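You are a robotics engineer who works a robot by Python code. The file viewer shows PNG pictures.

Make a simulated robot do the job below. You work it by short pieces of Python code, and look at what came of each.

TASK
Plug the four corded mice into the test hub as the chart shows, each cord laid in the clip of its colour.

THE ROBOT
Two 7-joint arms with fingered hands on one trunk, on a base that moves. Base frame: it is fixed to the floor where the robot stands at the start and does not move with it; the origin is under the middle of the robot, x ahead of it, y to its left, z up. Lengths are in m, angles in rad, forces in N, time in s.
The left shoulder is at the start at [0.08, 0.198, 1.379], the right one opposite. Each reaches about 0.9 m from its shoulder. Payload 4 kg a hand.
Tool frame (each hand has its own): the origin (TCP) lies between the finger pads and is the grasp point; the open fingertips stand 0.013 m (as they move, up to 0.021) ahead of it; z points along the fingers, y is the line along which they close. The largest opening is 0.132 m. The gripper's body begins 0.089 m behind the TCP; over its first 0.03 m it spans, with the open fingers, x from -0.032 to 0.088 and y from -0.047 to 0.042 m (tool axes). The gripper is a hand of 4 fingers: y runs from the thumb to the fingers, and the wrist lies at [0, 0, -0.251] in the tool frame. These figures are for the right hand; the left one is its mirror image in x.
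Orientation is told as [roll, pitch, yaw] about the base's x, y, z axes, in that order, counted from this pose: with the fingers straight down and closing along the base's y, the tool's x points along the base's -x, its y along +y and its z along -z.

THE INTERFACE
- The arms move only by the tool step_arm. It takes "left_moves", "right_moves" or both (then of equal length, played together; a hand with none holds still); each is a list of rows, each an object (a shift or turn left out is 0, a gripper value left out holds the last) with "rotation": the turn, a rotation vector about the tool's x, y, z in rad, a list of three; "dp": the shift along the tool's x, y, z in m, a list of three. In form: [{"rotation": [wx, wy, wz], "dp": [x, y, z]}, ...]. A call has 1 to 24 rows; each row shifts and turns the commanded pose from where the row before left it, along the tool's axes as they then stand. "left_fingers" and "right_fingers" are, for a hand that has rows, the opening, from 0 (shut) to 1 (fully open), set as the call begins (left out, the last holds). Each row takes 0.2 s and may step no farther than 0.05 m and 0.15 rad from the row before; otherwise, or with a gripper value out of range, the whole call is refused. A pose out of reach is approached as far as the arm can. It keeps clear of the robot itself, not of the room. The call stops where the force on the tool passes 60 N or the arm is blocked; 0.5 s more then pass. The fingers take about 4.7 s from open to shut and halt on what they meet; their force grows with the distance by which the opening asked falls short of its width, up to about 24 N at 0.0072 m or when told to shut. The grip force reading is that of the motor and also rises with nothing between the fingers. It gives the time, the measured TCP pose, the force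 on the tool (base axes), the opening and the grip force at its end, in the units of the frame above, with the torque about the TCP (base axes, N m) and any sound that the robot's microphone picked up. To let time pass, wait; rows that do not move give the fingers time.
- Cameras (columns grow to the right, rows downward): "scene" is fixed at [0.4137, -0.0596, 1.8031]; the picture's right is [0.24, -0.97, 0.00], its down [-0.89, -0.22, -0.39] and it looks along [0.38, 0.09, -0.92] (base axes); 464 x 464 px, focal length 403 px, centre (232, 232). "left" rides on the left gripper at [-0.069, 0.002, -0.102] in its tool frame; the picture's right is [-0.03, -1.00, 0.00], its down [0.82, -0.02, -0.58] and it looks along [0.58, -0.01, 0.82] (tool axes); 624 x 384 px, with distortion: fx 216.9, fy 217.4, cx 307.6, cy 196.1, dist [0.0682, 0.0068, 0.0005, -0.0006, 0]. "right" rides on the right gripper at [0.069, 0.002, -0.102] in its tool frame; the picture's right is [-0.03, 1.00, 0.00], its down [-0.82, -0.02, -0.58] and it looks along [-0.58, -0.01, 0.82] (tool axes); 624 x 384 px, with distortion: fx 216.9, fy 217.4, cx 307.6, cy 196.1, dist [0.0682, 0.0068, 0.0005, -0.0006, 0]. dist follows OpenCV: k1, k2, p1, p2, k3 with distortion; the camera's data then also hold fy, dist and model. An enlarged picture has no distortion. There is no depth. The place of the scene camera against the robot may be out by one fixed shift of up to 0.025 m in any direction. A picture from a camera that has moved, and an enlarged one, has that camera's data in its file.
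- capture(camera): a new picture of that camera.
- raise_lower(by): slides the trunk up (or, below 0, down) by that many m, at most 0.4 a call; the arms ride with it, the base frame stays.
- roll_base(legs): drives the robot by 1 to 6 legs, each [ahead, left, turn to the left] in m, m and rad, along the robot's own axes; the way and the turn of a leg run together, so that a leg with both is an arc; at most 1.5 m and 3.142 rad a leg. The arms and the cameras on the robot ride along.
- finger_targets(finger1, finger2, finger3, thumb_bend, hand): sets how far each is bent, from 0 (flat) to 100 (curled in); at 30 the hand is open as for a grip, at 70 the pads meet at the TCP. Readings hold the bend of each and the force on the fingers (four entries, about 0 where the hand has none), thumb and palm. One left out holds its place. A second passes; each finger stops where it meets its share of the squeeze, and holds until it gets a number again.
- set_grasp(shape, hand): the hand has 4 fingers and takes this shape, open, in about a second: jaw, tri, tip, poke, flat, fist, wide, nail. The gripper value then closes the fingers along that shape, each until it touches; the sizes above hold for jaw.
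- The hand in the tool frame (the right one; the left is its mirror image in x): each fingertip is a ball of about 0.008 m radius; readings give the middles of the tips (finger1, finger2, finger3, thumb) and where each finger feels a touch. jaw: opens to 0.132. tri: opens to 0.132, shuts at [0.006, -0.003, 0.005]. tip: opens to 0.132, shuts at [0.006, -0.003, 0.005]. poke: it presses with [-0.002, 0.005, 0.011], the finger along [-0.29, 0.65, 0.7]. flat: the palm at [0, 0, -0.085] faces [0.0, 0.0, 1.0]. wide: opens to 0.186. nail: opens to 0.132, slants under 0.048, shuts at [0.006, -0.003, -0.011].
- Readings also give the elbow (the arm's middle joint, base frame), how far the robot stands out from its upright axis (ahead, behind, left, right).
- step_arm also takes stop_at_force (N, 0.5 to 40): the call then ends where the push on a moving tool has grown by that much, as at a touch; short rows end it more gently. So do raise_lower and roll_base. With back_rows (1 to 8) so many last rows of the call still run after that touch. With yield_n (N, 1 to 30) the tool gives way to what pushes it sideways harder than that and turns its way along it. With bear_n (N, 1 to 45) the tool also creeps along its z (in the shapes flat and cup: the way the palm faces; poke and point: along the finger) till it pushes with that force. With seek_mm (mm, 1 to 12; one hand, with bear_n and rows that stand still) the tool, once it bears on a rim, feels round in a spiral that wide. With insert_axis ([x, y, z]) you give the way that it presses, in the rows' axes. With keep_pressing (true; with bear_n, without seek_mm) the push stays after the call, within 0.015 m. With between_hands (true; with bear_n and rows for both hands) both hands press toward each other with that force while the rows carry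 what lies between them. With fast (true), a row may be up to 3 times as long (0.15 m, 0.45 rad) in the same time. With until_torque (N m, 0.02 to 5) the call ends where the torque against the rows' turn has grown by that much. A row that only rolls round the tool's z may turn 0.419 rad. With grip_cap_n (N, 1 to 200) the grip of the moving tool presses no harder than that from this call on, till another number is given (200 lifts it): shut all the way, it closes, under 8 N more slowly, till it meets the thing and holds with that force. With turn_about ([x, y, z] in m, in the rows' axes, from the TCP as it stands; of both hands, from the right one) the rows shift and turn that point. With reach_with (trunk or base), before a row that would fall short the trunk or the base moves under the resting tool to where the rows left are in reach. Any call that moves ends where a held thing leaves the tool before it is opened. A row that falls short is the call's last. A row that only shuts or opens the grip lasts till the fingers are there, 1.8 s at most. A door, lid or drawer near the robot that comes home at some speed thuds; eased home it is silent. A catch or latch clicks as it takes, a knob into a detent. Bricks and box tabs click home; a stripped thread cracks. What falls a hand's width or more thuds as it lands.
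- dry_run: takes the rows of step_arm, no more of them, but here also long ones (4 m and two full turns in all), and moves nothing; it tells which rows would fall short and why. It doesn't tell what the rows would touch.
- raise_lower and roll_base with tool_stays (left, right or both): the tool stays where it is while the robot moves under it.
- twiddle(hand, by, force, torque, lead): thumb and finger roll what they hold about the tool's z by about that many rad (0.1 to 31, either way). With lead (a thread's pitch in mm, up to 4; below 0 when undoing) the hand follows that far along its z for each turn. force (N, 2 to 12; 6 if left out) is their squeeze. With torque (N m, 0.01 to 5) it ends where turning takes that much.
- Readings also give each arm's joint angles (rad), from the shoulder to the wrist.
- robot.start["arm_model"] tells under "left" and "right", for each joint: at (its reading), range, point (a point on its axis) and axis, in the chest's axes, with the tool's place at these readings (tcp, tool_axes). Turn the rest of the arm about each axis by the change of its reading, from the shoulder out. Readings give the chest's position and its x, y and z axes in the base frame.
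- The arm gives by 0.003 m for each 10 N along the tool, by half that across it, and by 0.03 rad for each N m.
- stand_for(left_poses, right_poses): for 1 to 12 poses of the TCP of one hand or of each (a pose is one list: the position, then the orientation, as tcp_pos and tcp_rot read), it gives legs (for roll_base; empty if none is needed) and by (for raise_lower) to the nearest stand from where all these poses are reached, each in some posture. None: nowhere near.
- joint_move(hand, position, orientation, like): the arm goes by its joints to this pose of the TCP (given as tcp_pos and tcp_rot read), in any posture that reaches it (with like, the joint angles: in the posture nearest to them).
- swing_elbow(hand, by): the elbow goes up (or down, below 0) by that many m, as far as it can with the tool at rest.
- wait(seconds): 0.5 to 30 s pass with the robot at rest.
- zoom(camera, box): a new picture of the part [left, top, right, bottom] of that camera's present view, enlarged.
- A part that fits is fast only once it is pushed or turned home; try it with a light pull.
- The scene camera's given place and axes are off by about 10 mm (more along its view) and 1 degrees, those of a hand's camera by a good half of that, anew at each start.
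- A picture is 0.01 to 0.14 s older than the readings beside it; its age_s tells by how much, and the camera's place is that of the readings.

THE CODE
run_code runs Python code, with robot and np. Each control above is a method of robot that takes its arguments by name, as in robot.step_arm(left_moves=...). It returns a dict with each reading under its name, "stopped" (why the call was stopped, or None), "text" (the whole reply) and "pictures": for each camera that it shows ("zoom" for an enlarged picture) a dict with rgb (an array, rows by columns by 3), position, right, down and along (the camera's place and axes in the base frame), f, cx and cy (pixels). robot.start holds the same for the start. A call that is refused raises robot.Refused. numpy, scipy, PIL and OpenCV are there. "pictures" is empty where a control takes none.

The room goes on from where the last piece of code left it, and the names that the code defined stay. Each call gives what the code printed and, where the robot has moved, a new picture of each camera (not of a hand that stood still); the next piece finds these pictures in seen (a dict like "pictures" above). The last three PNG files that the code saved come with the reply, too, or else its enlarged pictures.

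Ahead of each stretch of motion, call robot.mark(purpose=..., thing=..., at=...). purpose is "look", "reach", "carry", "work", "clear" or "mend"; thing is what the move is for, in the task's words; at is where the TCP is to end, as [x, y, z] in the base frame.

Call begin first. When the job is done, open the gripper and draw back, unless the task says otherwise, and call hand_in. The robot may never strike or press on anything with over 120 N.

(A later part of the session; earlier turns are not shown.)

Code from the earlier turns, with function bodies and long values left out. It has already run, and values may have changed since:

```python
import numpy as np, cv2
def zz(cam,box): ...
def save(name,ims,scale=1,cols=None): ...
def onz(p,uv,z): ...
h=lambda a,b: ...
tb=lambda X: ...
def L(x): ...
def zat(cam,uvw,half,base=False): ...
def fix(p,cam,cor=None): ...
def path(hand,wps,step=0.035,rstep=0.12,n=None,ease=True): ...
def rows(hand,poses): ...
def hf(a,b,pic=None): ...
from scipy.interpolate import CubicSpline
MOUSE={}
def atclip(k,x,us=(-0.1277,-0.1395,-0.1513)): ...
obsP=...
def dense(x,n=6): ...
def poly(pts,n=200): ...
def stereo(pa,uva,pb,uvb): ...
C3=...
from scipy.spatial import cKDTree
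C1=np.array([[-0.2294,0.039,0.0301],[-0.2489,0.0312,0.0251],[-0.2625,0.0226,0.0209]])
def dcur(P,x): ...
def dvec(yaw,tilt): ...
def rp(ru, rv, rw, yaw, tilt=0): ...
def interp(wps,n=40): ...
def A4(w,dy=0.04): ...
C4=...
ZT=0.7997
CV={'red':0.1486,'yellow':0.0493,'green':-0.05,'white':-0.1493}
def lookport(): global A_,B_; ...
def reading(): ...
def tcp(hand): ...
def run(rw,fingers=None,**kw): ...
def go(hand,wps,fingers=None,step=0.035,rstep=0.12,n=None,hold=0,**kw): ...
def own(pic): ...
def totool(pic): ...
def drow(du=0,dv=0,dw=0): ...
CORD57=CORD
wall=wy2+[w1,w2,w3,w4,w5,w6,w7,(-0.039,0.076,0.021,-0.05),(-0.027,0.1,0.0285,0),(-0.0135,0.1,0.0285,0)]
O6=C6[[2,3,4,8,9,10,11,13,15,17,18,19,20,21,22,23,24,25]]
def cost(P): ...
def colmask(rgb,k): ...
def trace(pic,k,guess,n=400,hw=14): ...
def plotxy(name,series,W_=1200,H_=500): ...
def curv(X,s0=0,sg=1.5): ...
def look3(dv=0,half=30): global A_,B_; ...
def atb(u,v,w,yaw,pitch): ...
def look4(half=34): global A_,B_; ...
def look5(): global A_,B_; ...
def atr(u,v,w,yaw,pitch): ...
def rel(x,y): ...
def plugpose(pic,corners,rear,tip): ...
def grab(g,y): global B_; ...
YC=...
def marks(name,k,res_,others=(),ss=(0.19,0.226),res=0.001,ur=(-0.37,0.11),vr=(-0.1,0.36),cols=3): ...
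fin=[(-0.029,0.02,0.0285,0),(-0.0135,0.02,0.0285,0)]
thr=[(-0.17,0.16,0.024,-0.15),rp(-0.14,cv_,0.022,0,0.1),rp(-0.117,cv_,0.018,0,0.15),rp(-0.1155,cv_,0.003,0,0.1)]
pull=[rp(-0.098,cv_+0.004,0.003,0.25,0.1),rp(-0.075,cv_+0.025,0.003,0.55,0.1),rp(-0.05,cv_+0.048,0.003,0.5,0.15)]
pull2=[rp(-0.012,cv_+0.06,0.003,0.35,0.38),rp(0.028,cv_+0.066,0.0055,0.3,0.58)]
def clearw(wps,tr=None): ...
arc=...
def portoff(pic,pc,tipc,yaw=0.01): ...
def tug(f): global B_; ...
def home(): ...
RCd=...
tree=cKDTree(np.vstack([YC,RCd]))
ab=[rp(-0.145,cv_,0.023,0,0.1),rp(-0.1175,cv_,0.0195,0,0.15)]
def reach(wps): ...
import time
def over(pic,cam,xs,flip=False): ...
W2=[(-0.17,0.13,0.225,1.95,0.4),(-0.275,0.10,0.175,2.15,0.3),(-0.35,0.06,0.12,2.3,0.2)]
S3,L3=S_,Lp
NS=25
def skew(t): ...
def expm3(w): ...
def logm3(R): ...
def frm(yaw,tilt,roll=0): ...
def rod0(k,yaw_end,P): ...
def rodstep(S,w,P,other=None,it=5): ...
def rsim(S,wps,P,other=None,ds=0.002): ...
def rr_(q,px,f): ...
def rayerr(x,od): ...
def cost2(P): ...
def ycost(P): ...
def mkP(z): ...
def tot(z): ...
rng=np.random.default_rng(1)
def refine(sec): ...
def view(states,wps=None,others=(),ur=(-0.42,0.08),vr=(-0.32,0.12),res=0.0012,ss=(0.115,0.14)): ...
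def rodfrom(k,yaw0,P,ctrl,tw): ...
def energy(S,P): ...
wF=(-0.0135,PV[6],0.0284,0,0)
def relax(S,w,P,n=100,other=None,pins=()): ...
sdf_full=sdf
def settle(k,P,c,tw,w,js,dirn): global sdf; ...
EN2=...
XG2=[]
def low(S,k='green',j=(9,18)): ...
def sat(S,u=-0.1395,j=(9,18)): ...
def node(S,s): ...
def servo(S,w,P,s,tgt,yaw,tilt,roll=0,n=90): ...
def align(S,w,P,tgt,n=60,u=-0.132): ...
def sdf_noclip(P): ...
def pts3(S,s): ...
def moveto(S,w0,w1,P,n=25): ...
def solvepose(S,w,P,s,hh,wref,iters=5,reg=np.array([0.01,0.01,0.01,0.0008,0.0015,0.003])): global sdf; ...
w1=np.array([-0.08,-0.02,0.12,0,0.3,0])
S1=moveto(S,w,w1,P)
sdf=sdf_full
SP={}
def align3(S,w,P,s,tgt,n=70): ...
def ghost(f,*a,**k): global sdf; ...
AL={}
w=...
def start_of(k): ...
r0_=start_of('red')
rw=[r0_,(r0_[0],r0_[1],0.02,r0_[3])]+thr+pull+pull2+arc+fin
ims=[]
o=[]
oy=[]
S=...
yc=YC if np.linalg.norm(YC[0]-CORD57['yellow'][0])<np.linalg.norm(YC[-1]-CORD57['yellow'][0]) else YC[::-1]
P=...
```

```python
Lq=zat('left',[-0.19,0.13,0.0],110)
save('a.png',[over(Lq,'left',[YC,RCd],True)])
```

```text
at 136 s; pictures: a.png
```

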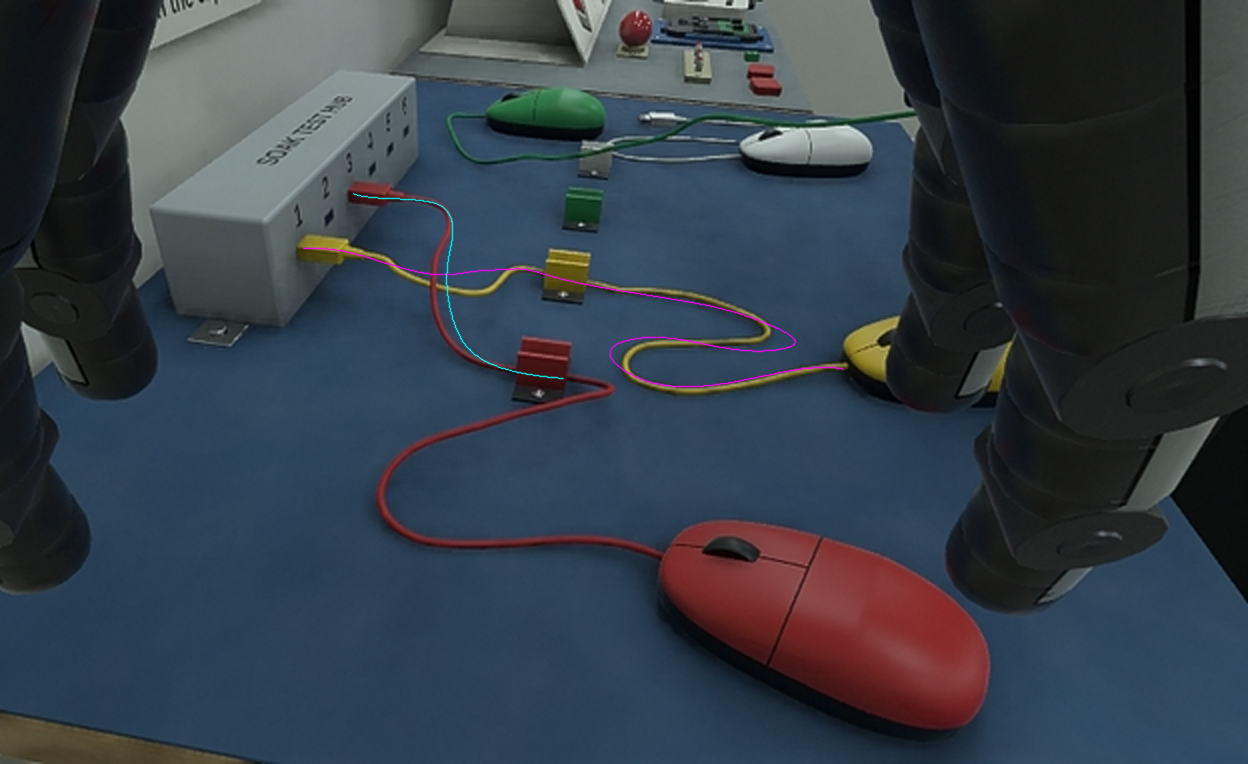

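```python
ql=fix(Lq,'left');qs=fix(S3,'scene')
yb=[(843,366,.008),(810,369,.007),(770,380,.003),(730,388,.002),(690,392,.002),(650,387,.002),(628,374,.002),(626,358,.002),(640,346,.002),(680,343,.002),(720,342,.002),(755,340,.002),(769,332,.002),(762,319,.002),(735,305,.002),(700,294,.002),(660,289,.002),(620,289,.003),(590,285,.005)]
YB=np.array([tb(onz(ql,hf(a,b),ZT+w)) for a,b,w in yb])
YF=stereo(qs,[h(*p) for p in [(226,297),(231,268),(218,240),(190,213),(174,185),(185,150),(210,117),(240,97),(262,78)]],ql,[hf(*p) for p in [(546,271),(522,268),(507,276),(490,291),(470,293),(440,287),(405,275),(385,260),(365,254)]])
print(YB,YF)
rb=[(660,554,.008),(625,543,.007),(580,539,.003),(520,542,.002),(460,545,.002),(415,540,.002),(388,520,.002),(382,490,.002),(395,460,.002),(430,438,.002),(480,423,.002),(540,406,.003),(590,394,.004),(611,388,.005),(595,381,.005),(570,378,.004)]
RB=np.array([tb(onz(ql,hf(a,b),ZT+w)) for a,b,w in rb])
RF=stereo(qs,[h(*p) for p in [(75,178),(105,152),(145,136),(190,136),(230,152),(270,180),(310,203),(350,206),(378,187),(395,165)]],ql,[hf(*p) for p in [(515,371),(490,365),(460,352),(440,328),(433,290),(436,260),(447,228),(443,206),(425,198),(403,196)]])
print(RB,RF)
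YN=np.r_[YB,YF[:,:3]];RN=np.r_[RB,RF[:,:3]]
for c in(YN,RN): print(np.linalg.norm(np.diff(c,axis=0),axis=1).cumsum().round(3))
ims=[]
for k,c,js,wE in(('yellow',YN,17,(-0.0135,0.1,0.0284,0,0)),('red',RN,15,(-0.0135,0.02,0.0284,0,0))):
    o=[settle(k,dict(EN2[0],B=B),c,(0,0,0),wE,js,1) for B in(8e-4,4e-4,2e-4)]
    ims.append(view(o,None,others=[(k,poly(c),2)],ur=(-0.38,0.04),vr=(-0.03,0.34),res=0.0007))
save('c.png',ims)
```

```text
[[-0.2892  0.1081  0.008 ]
 [-0.2724  0.1135  0.007 ]
 [-0.2526  0.1224  0.003 ]
 [-0.2323  0.1329  0.002 ]
 [-0.2125  0.1411  0.002 ]
 [-0.1928  0.1414  0.002 ]
 [-0.1814  0.1326  0.002 ]
 [-0.1795  0.1181  0.002 ]
 [-0.1862  0.1046  0.002 ]
 [-0.2074  0.0963  0.002 ]
 [-0.229   0.0899  0.002 ]
 [-0.2481  0.0831  0.002 ]
 [-0.2566  0.0725  0.002 ]
 [-0.2538  0.0588  0.002 ]
 [-0.2392  0.0461  0.002 ]
 [-0.2191  0.0378  0.002 ]
 [-0.1953  0.0376  0.002 ]
 [-0.1716  0.0457  0.003 ]
 [-0.1537  0.049   0.005 ]] [[-0.1259  0.0481  0.0106  0.0003]
 [-0.1134  0.0547  0.0137  0.0001]
 [-0.1053  0.0687  0.013   0.0001]
 [-0.1039  0.0872  0.0169  0.0001]
 [-0.098   0.1017  0.0199  0.0002]
 [-0.0813  0.108   0.0239  0.0002]
 [-0.061   0.1083  0.0279  0.    ]
 [-0.0454  0.1019  0.0334  0.0002]
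 [-0.031   0.0993  0.035   0.0035]]
[[-0.1995  0.2577  0.008 ]
 [-0.1863  0.254   0.007 ]
 [-0.1693  0.2518  0.003 ]
 [-0.1466  0.2573  0.002 ]
 [-0.1244  0.2637  0.002 ]
 [-0.1069  0.2649  0.002 ]
 [-0.0937  0.2569  0.002 ]
 [-0.0863  0.241   0.002 ]
 [-0.0861  0.2219  0.002 ]
 [-0.0969  0.2042  0.002 ]
 [-0.1165  0.1886  0.002 ]
 [-0.1417  0.1708  0.003 ]
 [-0.1641  0.157   0.004 ]
 [-0.1737  0.1511  0.005 ]
 [-0.1655  0.147   0.005 ]
 [-0.1531  0.1459  0.004 ]] [[-0.1199  0.1464  0.0047  0.0001]
 [-0.1001  0.1431  0.0067  0.    ]
 [-0.0833  0.131   0.0133  0.0001]
 [-0.0743  0.1104  0.0253  0.0001]
 [-0.0702  0.089   0.0284  0.    ]
 [-0.0639  0.068   0.0133  0.0001]
 [-0.0593  0.0463  0.0077  0.    ]
 [-0.0591  0.0254  0.033   0.0001]
 [-0.0434  0.0203  0.035   0.    ]
 [-0.0292  0.0205  0.036   0.0033]]
[0.018 0.04  0.063 0.084 0.104 0.118 0.133 0.148 0.171 0.193 0.214 0.227 0.241 0.26  0.282 0.306 0.331 0.349 0.378 0.392 0.408 0.427 0.443 0.462
 0.482 0.5   0.515]
[0.014 0.031 0.055 0.078 0.095 0.111 0.128 0.147 0.168 0.193 0.224 0.25  0.262 0.271 0.283 0.317 0.337 0.358 0.384 0.406 0.433 0.456 0.488 0.505
 0.519]
at 136 s; pictures: c.png
```

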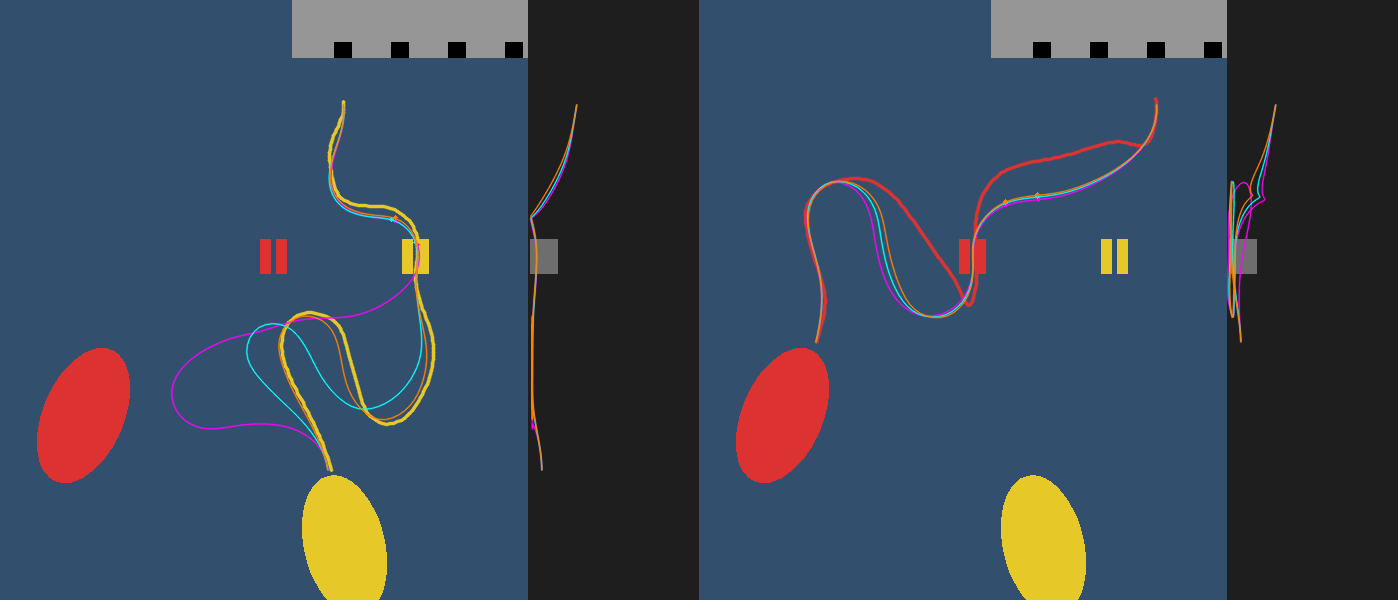

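```python
Rq=robot.capture(camera='right')['pictures']['right'];qr=own(Rq)
Y3=stereo(qr,[(212,122),(180,110),(140,100),(100,87),(65,67),(45,45),(41,22),(55,15),(85,28),(120,45),(155,58),(180,62),(189,55),(185,35),(172,15),(160,2)],ql,[hf(a,b) for a,b,w in yb]);print(Y3)
Sq=zat('scene',[-0.15,0.2,0.02],45);save('a.png',[Sq],scale=2)
```

```text
[[-0.2873  0.1125  0.0107  0.0004]
 [-0.2621  0.1213  0.0075  0.    ]
 [-0.2344  0.1355  0.0045  0.0004]
 [-0.2182  0.1281  0.024   0.0002]
 [-0.2102  0.1134  0.0415  0.0001]
 [-0.1882  0.1253  0.0163  0.0002]
 [-0.1793  0.1207  0.0027  0.    ]
 [-0.1872  0.1084  0.0056  0.0004]
 [-0.2007  0.104   0.0062  0.0003]
 [-0.2182  0.1001  0.0063  0.    ]
 [-0.2373  0.0934  0.0056  0.0006]
 [-0.2515  0.0845  0.0052  0.0002]
 [-0.2546  0.077   0.002   0.0001]
 [-0.247   0.0702 -0.0072  0.0001]
 [-0.2281  0.0771 -0.0405  0.0002]
 [-0.2277  0.0651 -0.0137  0.    ]]
at 136 s; pictures: a.png
```

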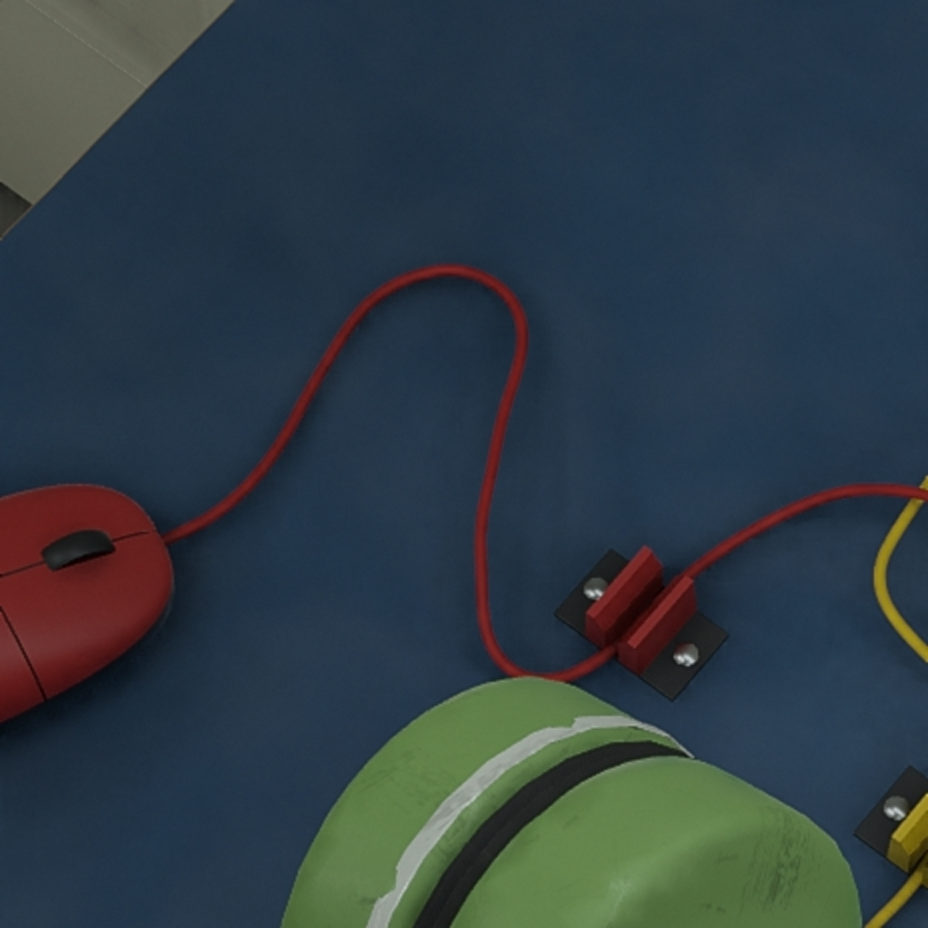

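```python
RB=stereo(fix(Sq,'scene'),[h(*p) for p in [(168,538),(220,510),(275,450),(315,380),(360,312),(405,278),(455,271),(500,288),(521,330),(512,385),(493,460),(481,550),(486,630),(510,670),(560,678),(610,653)]],ql,[hf(a,b) for a,b,w in rb]);print(RB)
RN=np.r_[RB[:,:3],RF[[0,1,2,3,4,7,8],:3]]
wEy=(-0.0135,0.1,0.0284,0,0)
def yeq(P):
    # the yellow cord, held in its seen shape, then let go but for the clip
    S,ln=rodfrom('yellow',wall[0][3],P,YN,(0,0,0));c=poly(YN,400);s=np.r_[0,np.cumsum(np.linalg.norm(np.diff(c,axis=0),axis=1))];x=CubicSpline(s,c)(np.linspace(0,s[-1],NS+1))
    S=ghost(relax,S,wEy,P,15,pins=[(j,x[j],30.) for j in range(2,NS-1)]);S=ghost(relax,S,wEy,P,45,pins=[(j,S['x'][j],300.) for j in(17,18)])
    return dcur(YN,S['x'])
def tot(z):
    P=mkP(z)
    try:
        g=cost2(P)[1]
        if g.mean()>0.012: return (g.mean()+0.02,g,0)
        o=rsim(rod0('yellow',wall[0][3],P),wall,P,ds=0.0025);y=[dcur(C1,o[2]['x']),dcur(obsP,o[3]['x']),dcur(C3[:,:3],o[5]['x']),dcur(C4[:,:3],o[7]['x']),dcur(O6,o[-1]['x']),min(yeq(P),0.02),min(dcur(RN,rsim(rod0('red',r0_[3],P),rw,dict(P,muc=0.3),ds=0.003)[-1]['x']),0.02)]
        return (g.mean()+np.dot(y,[.15,.08,.15,.15,.15,.3,.25]),g,np.round(y,4))
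    except Exception as e: return (1,0,str(e))
POP=[]
for B,fr,Mf,Bf,tw in[(7.5e-4,1,1e-4,3e-4,.6),(4e-4,1,6e-4,1e-3,1.1),(4e-4,1,4e-3,4e-3,.8),(2e-4,1,7e-3,4e-3,1),(3e-4,0,.008,4e-3,1.5),(2e-5,1,.02,8e-4,.7),(2e-5,1,.012,8e-4,.7),(2e-5,1,.02,5e-4,.9),(2e-4,1,.008,5e-4,.8),(2e-4,0.5,.008,6e-4,.8),(1e-4,0,.015,7e-4,.8),(4e-4,.6,.004,2e-3,1)]:
    z=np.array([np.log(B),fr,np.log(Mf),np.log(Bf),np.log(tw),0,1.0,1.3]);POP.append((tot(z),z));print(B,fr,Mf,Bf,POP[-1][0])
POP.sort(key=lambda a:a[0][0])
```

```text
[[-0.2005  0.2595  0.0093  0.0013]
 [-0.1855  0.2549  0.0077  0.0005]
 [-0.1625  0.2559  0.0058  0.0003]
 [-0.1581  0.2391  0.0599  0.0001]
 [-0.1331  0.2464  0.0514  0.0003]
 [-0.1152  0.2472  0.0429  0.0001]
 [-0.1006  0.2435  0.0301  0.    ]
 [-0.0918  0.2363  0.0164  0.    ]
 [-0.0979  0.224   0.0159  0.0002]
 [-0.1131  0.2143  0.0186  0.0002]
 [-0.1343  0.2029  0.0219  0.0003]
 [-0.1566  0.1883  0.0233  0.0003]
 [-0.172   0.1739  0.0197  0.0002]
 [-0.1507  0.1893 -0.0675  0.0006]
 [-0.1656  0.1554  0.0035  0.0001]
 [-0.1222  0.1773 -0.0898  0.    ]]
0.00075 1 0.0001 0.0003 (np.float64(0.022006536071183132), array([0.0069, 0.0143, 0.0046, 0.0025, 0.0041, 0.003 ]), array([0.0048, 0.0109, 0.0054, 0.0046, 0.0134, 0.02  , 0.02  ]))
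0.0004 1 0.0006 0.001 (np.float64(0.021495811691569625), array([0.0065, 0.0151, 0.0029, 0.0051, 0.0041, 0.0088]), array([0.0047, 0.0092, 0.0067, 0.0075, 0.0225, 0.0081, 0.02  ]))
0.0004 1 0.004 0.004 (np.float64(0.02312903795363444), array([0.0069, 0.0153, 0.0156, 0.0125, 0.011 , 0.0075]), array([0.0061, 0.0082, 0.0052, 0.0059, 0.0137, 0.0046, 0.02  ]))
0.0002 1 0.007 0.004 (np.float64(0.03741666666666667), array([0.0107, 0.0168, 0.0281, 0.017 , 0.0194, 0.0125]), 0)
0.0003 0 0.008 0.004 (np.float64(0.020868450403412116), array([0.0072, 0.0056, 0.0088, 0.0045, 0.0087, 0.0096]), array([0.0088, 0.0111, 0.0107, 0.0081, 0.0147, 0.0041, 0.02  ]))
2e-05 1 0.02 0.0008 (np.float64(0.022619697654743663), array([0.0057, 0.0054, 0.0047, 0.0063, 0.0126, 0.0037]), array([0.0079, 0.0147, 0.0115, 0.0067, 0.013 , 0.0139, 0.02  ]))
2e-05 1 0.012 0.0008 (np.float64(0.024053066392506886), array([0.007 , 0.0142, 0.0068, 0.004 , 0.0132, 0.0096]), array([0.0079, 0.0147, 0.0165, 0.0116, 0.0136, 0.0043, 0.02  ]))
2e-05 1 0.02 0.0005 (np.float64(0.02367481742586013), array([0.0069, 0.0122, 0.003 , 0.0052, 0.0099, 0.0088]), array([0.0075, 0.0065, 0.0092, 0.0063, 0.0144, 0.0163, 0.02  ]))
0.0002 1 0.008 0.0005 (np.float64(0.01879395779996323), array([0.0053, 0.0112, 0.0037, 0.004 , 0.0071, 0.0042]), array([0.0062, 0.0109, 0.0089, 0.0044, 0.0112, 0.008 , 0.02  ]))
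0.0002 0.5 0.008 0.0006 (np.float64(0.018390148198801144), array([0.0029, 0.0055, 0.0072, 0.0058, 0.0085, 0.008 ]), array([0.006 , 0.01  , 0.0077, 0.0043, 0.0113, 0.0063, 0.02  ]))
0.0001 0 0.015 0.0007 (np.float64(0.024845494720084665), array([0.0044, 0.004 , 0.0054, 0.0065, 0.0194, 0.0225]), array([0.0067, 0.014 , 0.0096, 0.006 , 0.0126, 0.0104, 0.02  ]))
0.0004 0.6 0.004 0.002 (np.float64(0.019871949959357402), array([0.0088, 0.0125, 0.0071, 0.0035, 0.0057, 0.0066]), array([0.0054, 0.0085, 0.0078, 0.0074, 0.0149, 0.005 , 0.02  ]))
at 136 s; pictures: none, as the robot has not moved
```

```python
ROBS=[rr_(fix(Sq,'scene'),[(168,538),(220,510),(275,450),(315,380),(360,312),(405,278),(455,271),(500,288),(521,330),(512,385),(493,460),(481,550),(486,630),(510,670),(560,678),(610,653)],h),rr_(ql,[p[:2] for p in rb]+[(515,371),(490,365),(460,352),(440,328),(433,290),(436,260),(447,228),(443,206)],hf),rr_(qs,[(75,178),(105,152),(145,136),(190,136),(230,152),(270,180),(310,203),(350,206),(378,187)],h)]
def tot(z):
    P=mkP(z)
    try:
        g=cost2(P)[1]
        if g.mean()>0.0085: return (g.mean()+0.02,g,0)
        xr=rsim(rod0('red',r0_[3],P),rw,dict(P,muc=0.3),ds=0.003)[-1]['x']
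        o=rsim(rod0('yellow',wall[0][3],P),wall,P,ds=0.0025);y=[dcur(C1,o[2]['x']),dcur(obsP,o[3]['x']),dcur(C3[:,:3],o[5]['x']),dcur(C4[:,:3],o[7]['x']),dcur(O6,o[-1]['x']),min(yeq(P),0.02),min(np.mean([rayerr(xr,a) for a in ROBS]),0.02)]
        return (g.mean()+np.dot(y,[.15,.08,.15,.15,.15,.3,.35]),g,np.round(y,4))
    except Exception as e: return (1,0,str(e))
POP=[(tot(z),z) for c,z in POP[:7]];POP.sort(key=lambda a:a[0][0])
def refine(sec):
    t0=time.time()
    while time.time()-t0<sec:
        z0=POP[int(rng.random()**1.5*5)][1]
        if rng.random()<0.4: z0=(z0+POP[int(rng.random()*6)][1])/2
        z=z0+rng.normal(size=8)*[0.3,0.2,0.4,0.4,0.3,0.5,0.15,0.4]*rng.choice([0.5,1]);z[1]=np.clip(z[1],0,1);z[6]=np.clip(z[6],0.2,1.2)
        POP.append((tot(z),z));POP.sort(key=lambda a:a[0][0])
    for c,z in POP[:6]: print(c,{k:round(float(v),5) for k,v in mkP(z).items()})
refine(240)
```

```text
(np.float64(0.010626692957941278), array([0.0024, 0.0029, 0.0052, 0.0041, 0.0021, 0.0019]), array([0.005 , 0.0068, 0.0037, 0.005 , 0.0095, 0.0069, 0.0041])) {'B': 0.00043, 'fr': 0.8691, 'Mf': 0.00508, 'Bf': 0.00083, 'tw': 1.25212, 'twf': 1.02166, 'mu': 1.17364, 'muc': 0.6, 'ke': 9.27093}
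(np.float64(0.011427569206060181), array([0.0027, 0.0036, 0.0052, 0.004 , 0.002 , 0.002 ]), array([0.0059, 0.0105, 0.0058, 0.0052, 0.0107, 0.0066, 0.0035])) {'B': 0.00038, 'fr': 0.84815, 'Mf': 0.00638, 'Bf': 0.00097, 'tw': 1.09162, 'twf': 1.21771, 'mu': 1.09667, 'muc': 0.6, 'ke': 7.18568}
(np.float64(0.011834802574679028), array([0.0022, 0.002 , 0.0073, 0.0049, 0.0028, 0.0037]), array([0.004 , 0.0076, 0.0054, 0.0056, 0.0117, 0.0066, 0.0041])) {'B': 0.00034, 'fr': 0.70329, 'Mf': 0.00563, 'Bf': 0.00058, 'tw': 0.9718, 'twf': 0.91821, 'mu': 1.14662, 'muc': 0.6, 'ke': 8.18599}
(np.float64(0.01197385343282611), array([0.0032, 0.0043, 0.0063, 0.0058, 0.0039, 0.0041]), array([0.0046, 0.0069, 0.0039, 0.0051, 0.0094, 0.0068, 0.0038])) {'B': 0.00037, 'fr': 0.80475, 'Mf': 0.00533, 'Bf': 0.00073, 'tw': 1.14236, 'twf': 1.38384, 'mu': 1.0658, 'muc': 0.6, 'ke': 8.23153}
(np.float64(0.011978599959785273), array([0.0022, 0.0028, 0.0066, 0.0046, 0.0049, 0.003 ]), array([0.0057, 0.0089, 0.0065, 0.005 , 0.0098, 0.0064, 0.0036])) {'B': 0.00029, 'fr': 0.72043, 'Mf': 0.00751, 'Bf': 0.00072, 'tw': 0.77983, 'twf': 1.06469, 'mu': 1.1532, 'muc': 0.6, 'ke': 4.89763}
(np.float64(0.012043419706309625), array([0.0056, 0.0048, 0.0063, 0.0033, 0.0023, 0.0019]), array([0.0043, 0.0068, 0.0037, 0.005 , 0.0102, 0.008 , 0.0046])) {'B': 0.00046, 'fr': 0.7871, 'Mf': 0.00508, 'Bf': 0.00063, 'tw': 0.84683, 'twf': 0.88408, 'mu': 1.16199, 'muc': 0.6, 'ke': 8.43423}
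at 136 s; pictures: none, as the robot has not moved
```

```python
refine(300)
```

```text
(np.float64(0.010626692957941278), array([0.0024, 0.0029, 0.0052, 0.0041, 0.0021, 0.0019]), array([0.005 , 0.0068, 0.0037, 0.005 , 0.0095, 0.0069, 0.0041])) {'B': 0.00043, 'fr': 0.8691, 'Mf': 0.00508, 'Bf': 0.00083, 'tw': 1.25212, 'twf': 1.02166, 'mu': 1.17364, 'muc': 0.6, 'ke': 9.27093}
(np.float64(0.010780903232772112), array([0.0022, 0.0034, 0.0056, 0.0034, 0.0033, 0.0018]), array([0.0046, 0.0069, 0.0035, 0.0051, 0.0097, 0.0068, 0.0042])) {'B': 0.00041, 'fr': 0.84048, 'Mf': 0.00512, 'Bf': 0.00081, 'tw': 1.12575, 'twf': 0.97115, 'mu': 1.10728, 'muc': 0.6, 'ke': 12.54648}
(np.float64(0.011130989152176592), array([0.0034, 0.0029, 0.0061, 0.0029, 0.0036, 0.0019]), array([0.0055, 0.0069, 0.004 , 0.0052, 0.01  , 0.0064, 0.0042])) {'B': 0.00045, 'fr': 0.78958, 'Mf': 0.00561, 'Bf': 0.00114, 'tw': 1.4061, 'twf': 0.64538, 'mu': 1.17758, 'muc': 0.6, 'ke': 8.13495}
(np.float64(0.011218459191796685), array([0.0041, 0.003 , 0.0062, 0.0032, 0.0035, 0.0017]), array([0.0045, 0.0075, 0.0038, 0.0052, 0.0097, 0.0068, 0.0043])) {'B': 0.0004, 'fr': 0.76988, 'Mf': 0.00593, 'Bf': 0.0009, 'tw': 1.42417, 'twf': 0.45665, 'mu': 1.10112, 'muc': 0.6, 'ke': 14.50505}
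(np.float64(0.011242918569012765), array([0.0039, 0.0089, 0.0044, 0.003 , 0.0026, 0.0019]), array([0.0049, 0.0075, 0.0044, 0.0051, 0.0087, 0.0061, 0.0035])) {'B': 0.00034, 'fr': 0.93591, 'Mf': 0.00589, 'Bf': 0.00083, 'tw': 0.99952, 'twf': 1.18039, 'mu': 1.15467, 'muc': 0.6, 'ke': 12.14111}
(np.float64(0.01134060166449443), array([0.0032, 0.008 , 0.0043, 0.0036, 0.002 , 0.0019]), array([0.0045, 0.0053, 0.0035, 0.0052, 0.0105, 0.0067, 0.0044])) {'B': 0.0004, 'fr': 0.94465, 'Mf': 0.00419, 'Bf': 0.00065, 'tw': 1.36587, 'twf': 0.77716, 'mu': 1.2, 'muc': 0.6, 'ke': 9.48616}
at 136 s; pictures: none, as the robot has not moved
```

```python
EN2=[dict(mkP(POP[0][1]),muc=0.6),dict(mkP(POP[2][1]),muc=0.9),dict(mkP(POP[4][1]),muc=0.35),dict(B=2.9e-4,fr=0.72,Mf=0.0075,Bf=7.2e-4,tw=0.78,twf=1.06,mu=1.15,muc=0.6,ke=4.9)]
XG2=[cost2(P)[2][-1] for P in EN2]
cands=[
 [(-0.35,0.0,0.06,2.0,0.1),(-0.32,-0.04,0.03,1.2,0),(-0.28,-0.045,0.025,0.4,0),(-0.22,-0.045,0.025,0,0)]+ab,
 [(-0.33,-0.02,0.09,2.0,0.1),(-0.29,-0.06,0.05,1.2,0),(-0.25,-0.04,0.03,0.3,0),(-0.2,-0.03,0.025,-0.2,0)]+ab,
 [(-0.32,0.02,0.06,1.7,0.1),(-0.28,0.0,0.035,0.9,0),(-0.23,-0.01,0.025,0.1,0),(-0.18,-0.03,0.025,-0.2,0)]+ab,
]
ims=[];OC=[]
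for c in cands:
    wps=[W2[-1]]+c;o=[rsim(s,wps,P,tree) for s,P in zip(XG2,EN2)];OC.append(o)
    for i in (1,3,5): ims.append(view([a[i] for a in o],wps))
    print([atclip('green',a[-1]['x'][20:]) for a in o])
save('c.png',ims,cols=3)
```

```text
[[(0.1, 20.7), (-0.5, 18.8), (-3.0, 17.3)], [(0.7, 19.6), (0.8, 16.5), (-0.8, 13.8)], [(0.1, 20.9), (-0.6, 19.3), (-4.1, 18.7)], [(-1.8, 21.8), (-5.3, 20.3), (-10.5, 21.0)]]
[[(-2.9, 21.5), (-7.1, 20.4), (-15.5, 20.2)], [(0.5, 20.9), (0.2, 18.9), (-3.0, 16.9)], [(-1.6, 21.3), (-4.3, 20.3), (-9.7, 20.6)], [(-2.1, 21.6), (-5.8, 20.4), (-10.7, 21.0)]]
[[(-0.3, 21.3), (-1.4, 20.0), (-4.6, 19.4)], [(0.2, 20.5), (-0.3, 18.3), (-2.3, 16.5)], [(-1.4, 21.3), (-4.0, 20.1), (-8.9, 20.6)], [(-1.8, 21.5), (-4.8, 20.3), (-9.2, 21.1)]]
at 136 s; pictures: c.png
```

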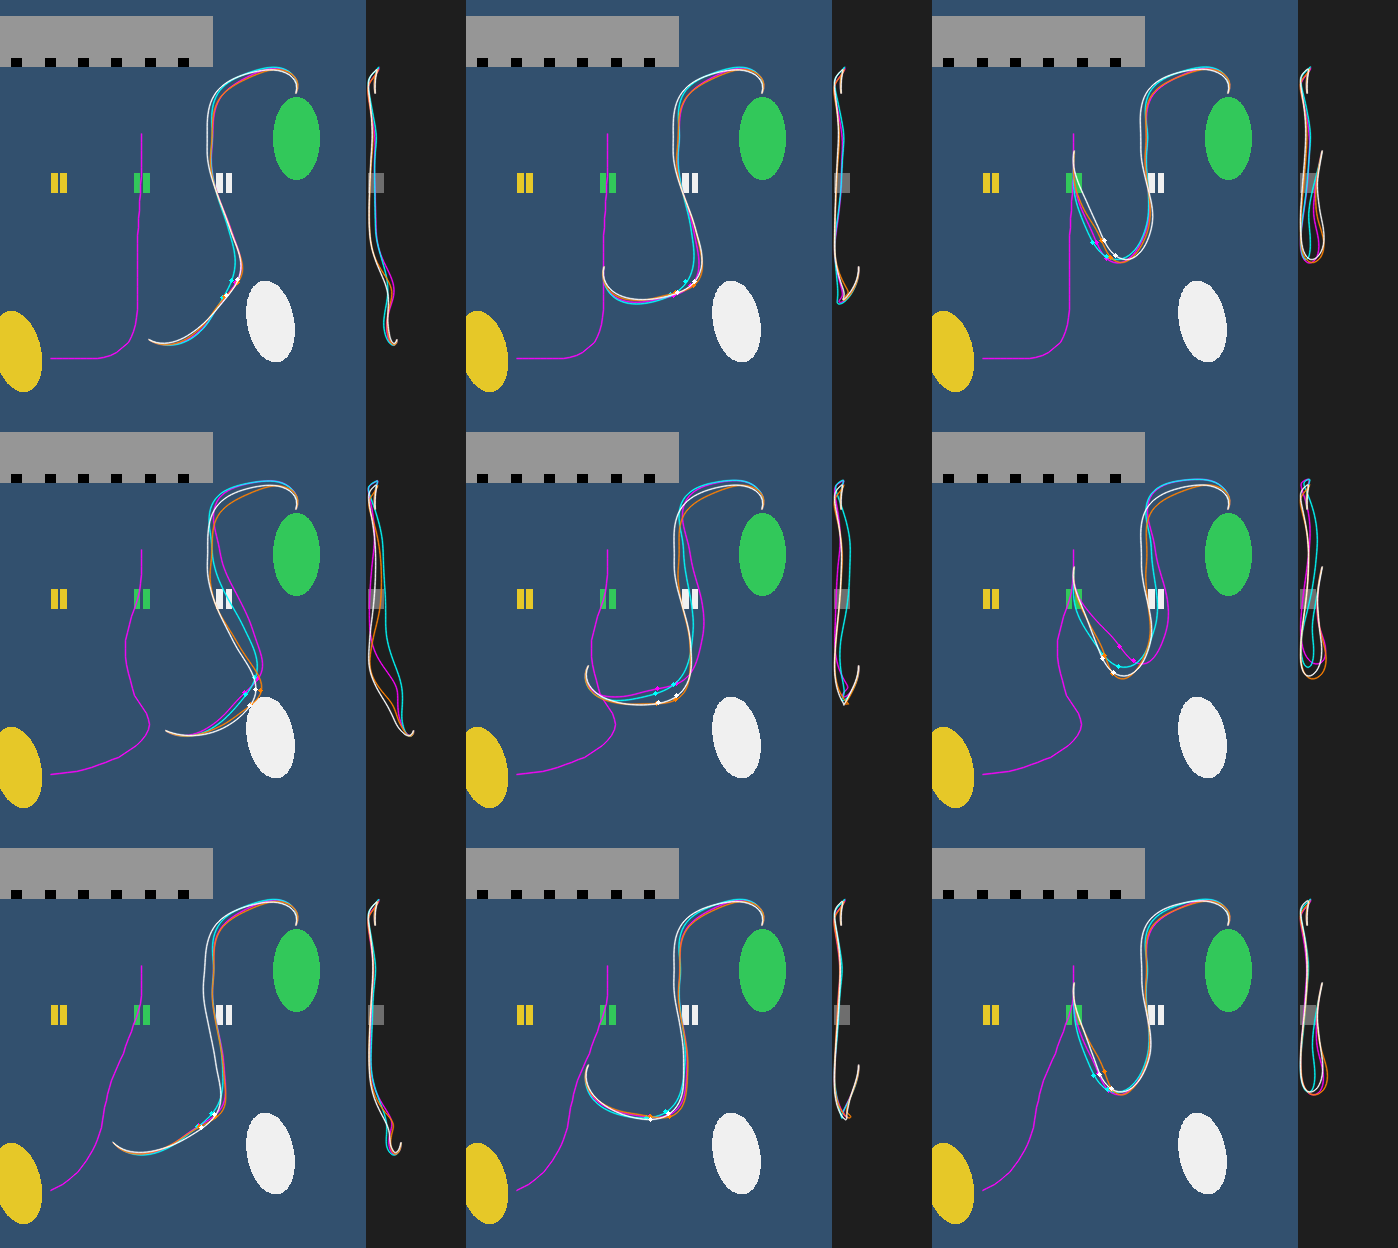

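```python
cv_=CV['green'];yw=-0.3
UT=[(-0.325,0.025,0.06,1.75,0.1),(-0.285,0.0,0.035,0.9,0),(-0.23,-0.005,0.025,0.1,0),(-0.175,-0.025,0.025,-0.3,0),rp(-0.145,cv_+0.002,0.023,yw,0.1),rp(-0.1175,cv_-0.002,0.0195,yw,0.15)]
lo=[rp(-0.116,cv_-0.002,0.015,yw,0.22),rp(-0.1138,cv_-0.002,0.004,yw,0.2)]
XA=[rsim(s,[W2[-1]]+UT+lo,P,tree) for s,P in zip(XG2,EN2)]
for i in(5,6,7): print([atclip('green',a[i]['x'][20:]) for a in XA])
print(clearw([W2[-1]]+UT,tree),clearw([UT[-1]]+lo))
opts=[[rp(-0.095,-0.058,0.003,-0.45,0.1),rp(-0.07,-0.085,0.003,-0.6,0.1),rp(-0.058,-0.1,0.005,-0.5,0.1),(-0.027,-0.102,0.024,-0.1,0),(-0.026,-0.1,0.0284,0,0),wF],
[rp(-0.095,-0.06,0.003,-0.6,0.1),rp(-0.075,-0.095,0.003,-0.9,0.1),rp(-0.05,-0.14,0.012,-0.9,0.2),(-0.028,-0.125,0.026,-0.4,0.1),(-0.026,-0.1,0.0284,0,0),wF],
[rp(-0.095,-0.056,0.004,-0.35,0.2),rp(-0.078,-0.075,0.01,-0.4,0.2),rp(-0.064,-0.092,0.02,-0.2,0.12),(-0.027,-0.1,0.027,-0.05,0),(-0.026,-0.1,0.0284,0,0),wF]]
ims=[];OA=[]
for c in opts:
    wps=[lo[-1]]+c;o=[rsim(a[-1],wps,P) for a,P in zip(XA,EN2)];OA.append(o)
    for a,P in zip(o,EN2): a.append(relax(a[-1],wF,dict(P,ke=3,muc=P['muc']/2),100))
    for i in(1,2,5,6): print(i,[atclip('green',a[i]['x'][16:]) for a in o])
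    for i in(1,2,6): ims.append(view([a[i] for a in o],wps,ur=(-0.26,0.06),vr=(-0.28,0.0),res=0.0009))
save('c.png',ims,cols=3)
```

```text
[[(-1.3, 20.7), (-0.8, 18.7), (-3.2, 17.6)], [(-0.3, 19.6), (0.8, 16.6), (-1.1, 14.5)], [(-1.0, 20.6), (-1.0, 18.7), (-3.9, 18.5)], [(-2.6, 21.3), (-3.6, 20.0), (-6.6, 20.6)]]
[[(-0.7, 17.1), (-0.3, 16.4), (-2.7, 16.5)], [(-0.1, 14.2), (0.5, 11.0), (-1.4, 8.9)], [(-0.6, 16.8), (-0.4, 16.1), (-3.0, 16.9)], [(-2.4, 19.0), (-3.4, 19.0), (-6.2, 20.7)]]
[[(-0.1, 6.2), (0.3, 6.0), (-1.5, 6.7)], [(0.0, 4.8), (0.4, 3.4), (-1.1, 2.8)], [(0.0, 5.6), (0.2, 5.3), (-1.5, 6.5)], [(-0.0, 6.4), (-0.0, 6.2), (-1.4, 7.6)]]
(array([-0.0002,  0.0317]), array([58, 34])) (array([0.0001, 1.    ]), array([13,  0]))
1 [[(-1.5, 5.5), (0.1, 7.9), (1.3, 10.1)], [(-1.5, 2.7), (0.3, 4.2), (0.9, 5.6)], [(-1.7, 6.6), (-0.0, 9.4), (1.2, 11.8)], [(-1.5, 6.8), (0.3, 8.2), (0.7, 8.8)]]
2 [[(-2.3, 9.3), (0.0, 10.5), (1.0, 10.6)], [(-2.6, 5.2), (-0.0, 5.6), (0.7, 5.4)], [(-1.9, 11.1), (0.2, 12.6), (1.1, 12.3)], [(-1.8, 8.9), (0.3, 8.5), (0.1, 7.3)]]
5 [[(-3.1, 17.3), (0.6, 15.8), (0.8, 12.0)], [(-1.3, 9.4), (1.0, 7.3), (0.1, 4.9)], [(-19.9, 35.0), (-16.8, 36.5), (-13.7, 35.9)], [(-1.5, 14.7), (1.1, 11.9), (-0.9, 8.1)]]
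6 [[(-15.7, 34.6), (-12.7, 35.3), (-10.4, 33.8)], [(-1.1, 9.5), (0.9, 7.6), (0.0, 5.3)], [(-18.1, 34.0), (-15.2, 35.3), (-12.3, 34.4)], [(-16.9, 37.8), (-13.2, 36.6), (-11.1, 33.1)]]
1 [[(-2.9, 5.2), (-0.1, 6.9), (1.2, 8.6)], [(-2.8, 2.7), (0.1, 3.6), (1.1, 4.4)], [(-2.8, 6.5), (-0.0, 8.7), (1.1, 10.6)], [(-2.5, 6.3), (0.3, 7.3), (0.9, 7.5)]]
2 [[(-3.8, 8.1), (-0.6, 5.1), (-2.3, 1.5)], [(-3.7, 5.4), (-0.6, 3.0), (-1.7, 0.5)], [(-3.6, 8.8), (-0.6, 5.5), (-2.7, 1.6)], [(-3.4, 6.7), (-0.6, 3.9), (-2.1, 1.0)]]
5 [[(0.9, 8.0), (0.7, 7.0), (-1.3, 2.8)], [(1.0, 4.8), (0.4, 3.7), (-1.5, 0.8)], [(-17.8, 37.3), (-13.9, 38.4), (-10.4, 36.5)], [(1.4, 7.7), (0.4, 5.8), (-1.4, 1.9)]]
6 [[(0.8, 8.2), (0.7, 7.5), (-1.2, 3.4)], [(1.0, 4.9), (0.5, 3.9), (-1.4, 1.1)], [(-15.0, 35.9), (-11.0, 36.8), (-7.9, 34.5)], [(1.3, 7.7), (0.5, 6.2), (-1.4, 2.7)]]
1 [[(-1.9, 5.7), (0.0, 6.6), (0.7, 8.7)], [(-1.9, 3.5), (0.0, 3.5), (0.7, 4.6)], [(-1.9, 6.7), (-0.1, 8.1), (0.3, 10.6)], [(-2.2, 7.4), (0.1, 7.9), (0.7, 8.8)]]
2 [[(-3.4, 12.1), (-0.0, 12.0), (1.1, 12.3)], [(-3.2, 8.0), (-0.1, 7.1), (0.9, 6.6)], [(-4.3, 16.5), (-0.2, 17.6), (2.9, 18.1)], [(-3.1, 12.3), (0.2, 11.2), (0.9, 10.0)]]
5 [[(-18.6, 35.5), (-15.5, 36.1), (-12.9, 34.9)], [(-1.7, 11.7), (1.0, 9.6), (0.0, 6.8)], [(-27.9, 37.0), (-24.1, 38.9), (-20.2, 39.3)], [(-15.6, 29.3), (-11.9, 27.5), (-10.1, 24.0)]]
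6 [[(-17.4, 35.3), (-14.6, 35.8), (-12.5, 34.4)], [(-1.2, 11.9), (1.0, 9.8), (-0.1, 7.1)], [(-26.1, 36.2), (-22.5, 37.8), (-18.9, 37.9)], [(-20.4, 38.1), (-17.3, 37.3), (-15.2, 34.9)]]
at 136 s; pictures: c.png
```

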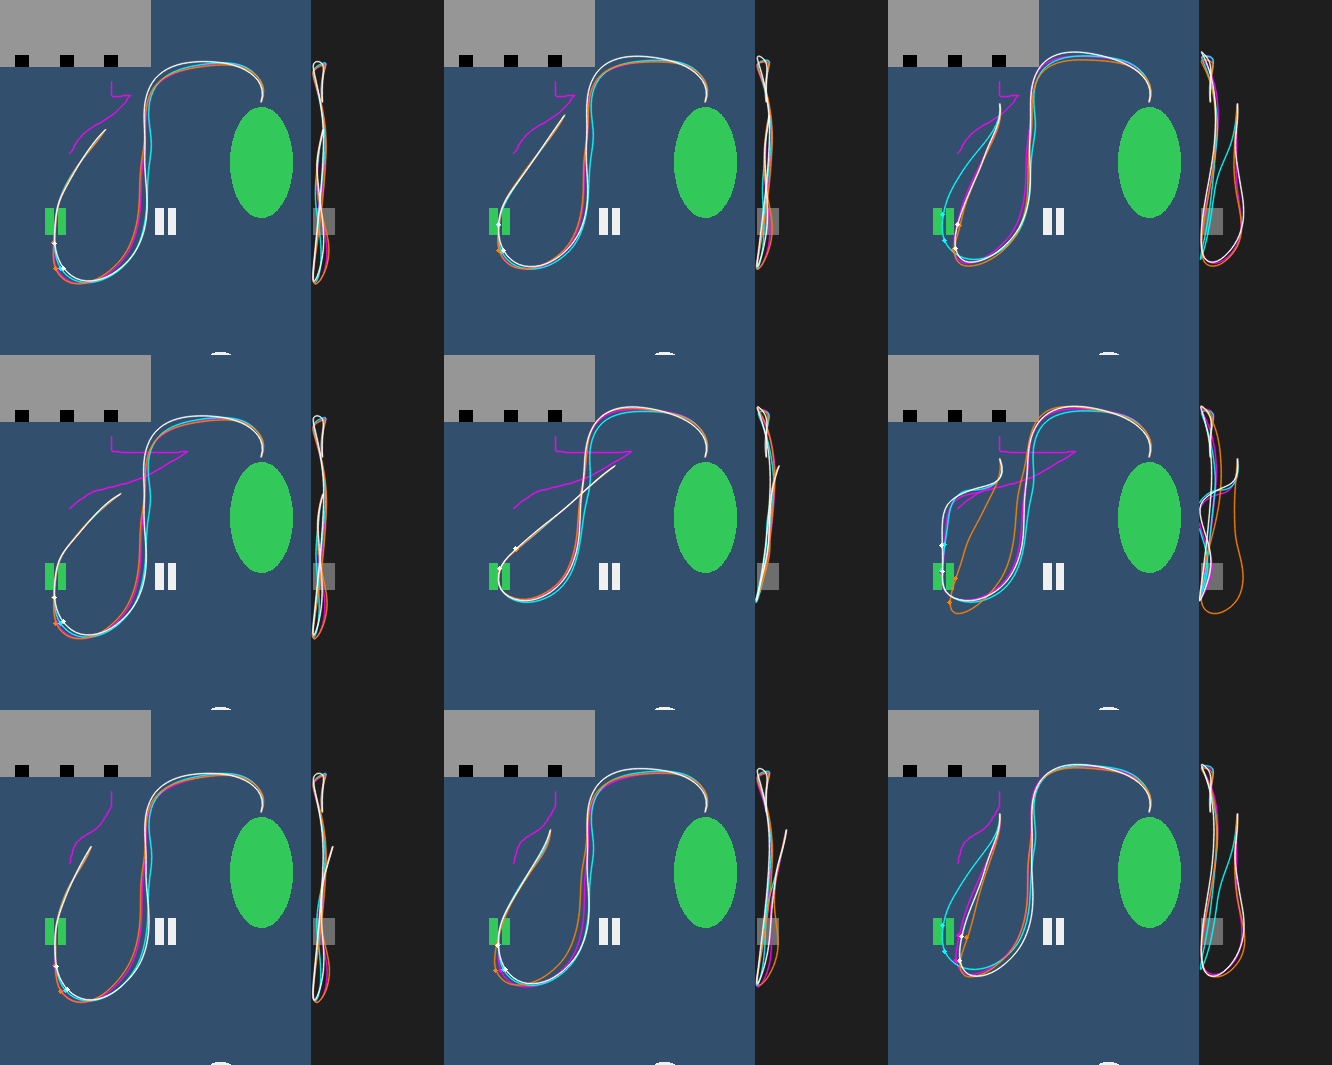

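```python
strand=cKDTree(np.concatenate([dense(a[1]['x'][:14]) for a in OA[1]]))
print(np.array([a[1]['x'][[6,8,10,12]] for a in OA[1]]).round(3))
def mkpull(z): return [rp(-0.095,-0.06,0.003,-0.6,0.15),rp(z[0],z[1],z[2],z[3],z[4]),rp(z[5],z[6],z[7],z[8],z[9]),(z[10],z[11],z[12],z[13],z[14]),(-0.027,-0.1,0.0284,0,0),wF]
def tipclear(wps):
    W=interp(wps,60)[0];return sdf(np.array([w[:3]+0.0215*dvec(w[3],w[4])+[0,0,0.004] for w in W])).min()
def hmax(S):
    c=atclip('green',S['x'][15:]);return max(c[1][1],0.8*c[0][1],0.8*c[2][1]) if len(c)==3 and abs(c[1][0])<3 else 30
def pcost(z,show=False):
    wps=[lo[-1]]+mkpull(z);cl=clearw(wps[1:-1],strand)[0];pen=max(0,0.003-cl[0])*2000+max(0,-0.003-cl[1])*1000+max(0,0.005-tipclear(wps[:-1]))*2000
    if pen>6 and not show: return 40+pen
    e=[]
    for i,m in((0,0.5),(2,0.35),(3,0.4)):
        o=rsim(XA[i][-1],wps,dict(EN2[i],muc=m));hh=[hmax(s) for s in o];e.append(0.5*max(hh)+0.5*hh[-1])
        if show: print(hh,sat(o[-1],j=(16,24)),cl)
    return np.mean(e)+pen
z0=np.array([-0.075,-0.095,0.006,-0.9,0.3,-0.052,-0.148,0.016,-1.0,0.25,-0.032,-0.125,0.028,-0.5,0.25]);sg=np.array([0.005,0.007,0.002,0.12,0.08]*3)
PP=[(pcost(z0,True),z0)];t0=time.time()
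while time.time()-t0<200:
    z=PP[int(rng.random()**2*min(4,len(PP)))][1]+sg*rng.normal(size=15)*(rng.random(15)<0.5);z[[2,7]]=np.maximum(z[[2,7]],0.003);z[[4,9,14]]=np.clip(z[[4,9,14]],0,0.55)
    PP.append((pcost(z),z));PP.sort(key=lambda a:a[0])
for c,z in PP[:3]: print(c,z.round(3));pcost(z,True)
```

```text
[[[-0.014 -0.143  0.001]
  [-0.049 -0.13   0.01 ]
  [-0.089 -0.128  0.01 ]
  [-0.129 -0.126  0.007]]

 [[-0.012 -0.143  0.002]
  [-0.049 -0.133  0.009]
  [-0.089 -0.133  0.009]
  [-0.128 -0.13   0.006]]

 [[-0.014 -0.142  0.001]
  [-0.05  -0.13   0.01 ]
  [-0.09  -0.126  0.011]
  [-0.13  -0.124  0.008]]

 [[-0.008 -0.14   0.002]
  [-0.045 -0.129  0.008]
  [-0.085 -0.129  0.009]
  [-0.125 -0.131  0.006]]]
[2.16, 6.1, 6.16, 8.0, 9.920000000000002, 9.200000000000001] 0.152 [-0.0082 -0.0068]
[3.12, 7.5, 6.4, 9.28, 11.040000000000001, 10.4] 0.152 [-0.0082 -0.0068]
[3.3600000000000003, 6.7, 5.920000000000001, 10.32, 22.16, 17.84] 0.149 [-0.0082 -0.0068]
10.213333333333335 [-0.091 -0.093  0.007 -1.504  0.447 -0.085 -0.167  0.024 -0.601  0.55  -0.036 -0.128  0.026 -0.6    0.233]
[2.2399999999999998, 2.72, 5.04, 5.68, 5.44, 5.920000000000001] 0.153 [ 0.0015 -0.0027]
[3.04, 4.08, 7.040000000000001, 7.5200000000000005, 7.440000000000001, 7.76] 0.153 [ 0.0015 -0.0027]
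[3.44, 2.8, 6.16, 7.359999999999999, 8.0, 7.920000000000001] 0.152 [ 0.0015 -0.0027]
10.286666666666667 [-0.093 -0.09   0.007 -1.383  0.48  -0.086 -0.167  0.021 -0.601  0.55  -0.036 -0.126  0.026 -0.46   0.233]
[2.2399999999999998, 2.2399999999999998, 4.960000000000001, 5.44, 5.120000000000001, 5.84] 0.152 [ 0.0015 -0.0033]
[3.04, 4.0, 6.16, 6.56, 6.48, 6.96] 0.153 [ 0.0015 -0.0033]
[3.44, 3.04, 6.24, 7.359999999999999, 8.24, 8.08] 0.152 [ 0.0015 -0.0033]
10.406666666666666 [-0.093 -0.09   0.007 -1.41   0.48  -0.082 -0.17   0.021 -0.813  0.482 -0.038 -0.129  0.024 -0.46   0.233]
[2.2399999999999998, 1.8399999999999999, 4.5600000000000005, 4.32, 4.4, 4.32] 0.156 [ 0.0015 -0.0033]
[3.04, 3.84, 5.920000000000001, 7.28, 7.120000000000001, 7.840000000000001] 0.153 [ 0.0015 -0.0033]
[3.44, 2.8800000000000003, 5.84, 8.32, 9.040000000000001, 9.040000000000001] 0.153 [ 0.0015 -0.0033]
at 136 s; pictures: none, as the robot has not moved
```

```python
ps=[A4(w,0.02) for w in UT[:3]]
pth=path('right',[A4(w,0.02) for w in UT[:5]],0.016,0.11);print(len(pth),reach(UT))
d=robot.dry_run(right_moves=rows('right',pth[1::2]));print(d['text'].splitlines()[0])
if 'every row' in d['text']:
    robot.mark(purpose='carry',thing='green cord to the green clip',at=L(pth[-1][0]))
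    rw_=rows('right',pth);k_=min(24,len(rw_))
    r=run(rw_[:k_])
    if len(rw_)>k_ and not r['stopped']: r=run(rows('right',pth[k_:]))
    Lp=zat('left',[-0.14,-0.1,0.02],50);A_=zz('right',[140,10,460,207]);S_=zat('scene',[-0.14,-0.12,0.02],70)
    save('a.png',[A_],scale=2);save('b.png',[Lp['rgb'][::-1,::-1]],scale=2);save('c.png',[S_],scale=2)
```

```text
30 [0.0, 0.0, 0.0, 0.0, 0.0, 0.0]
every row is in reach
planned [-0.2046 -0.0155  0.0225] read-planned [ 0.0002 -0.0009 -0.0011]
t 141.4 stopped: None | uvw [-0.2045 -0.0158  0.0222] rpy [-0.0005  0.0299 -0.2342] | F [-1.4012 -0.5446 -0.9   ] | gap 0.0009 grip 14.5 [0.0, 11.1, 11.5, 0.0, 0.1, 0.0]
    right joints allow a turn about the tool's z of: [1.745, -4.712]
planned [-0.1269 -0.0532  0.0224] read-planned [-0.0008 -0.0001  0.0002]
t 143.0 stopped: None | uvw [-0.1271 -0.0533  0.0225] rpy [-0.0005 -0.0697 -0.3196] | F [ 0.0847 -0.1812 -0.1   ] | gap 0.0009 grip 14.5 [0.0, 11.1, 11.5, 0.1, 0.0, 0.1]
    right joints allow a turn about the tool's z of: [1.571, -4.712]
at 143 s; pictures: scene, right, a.png, b.png, c.png
```

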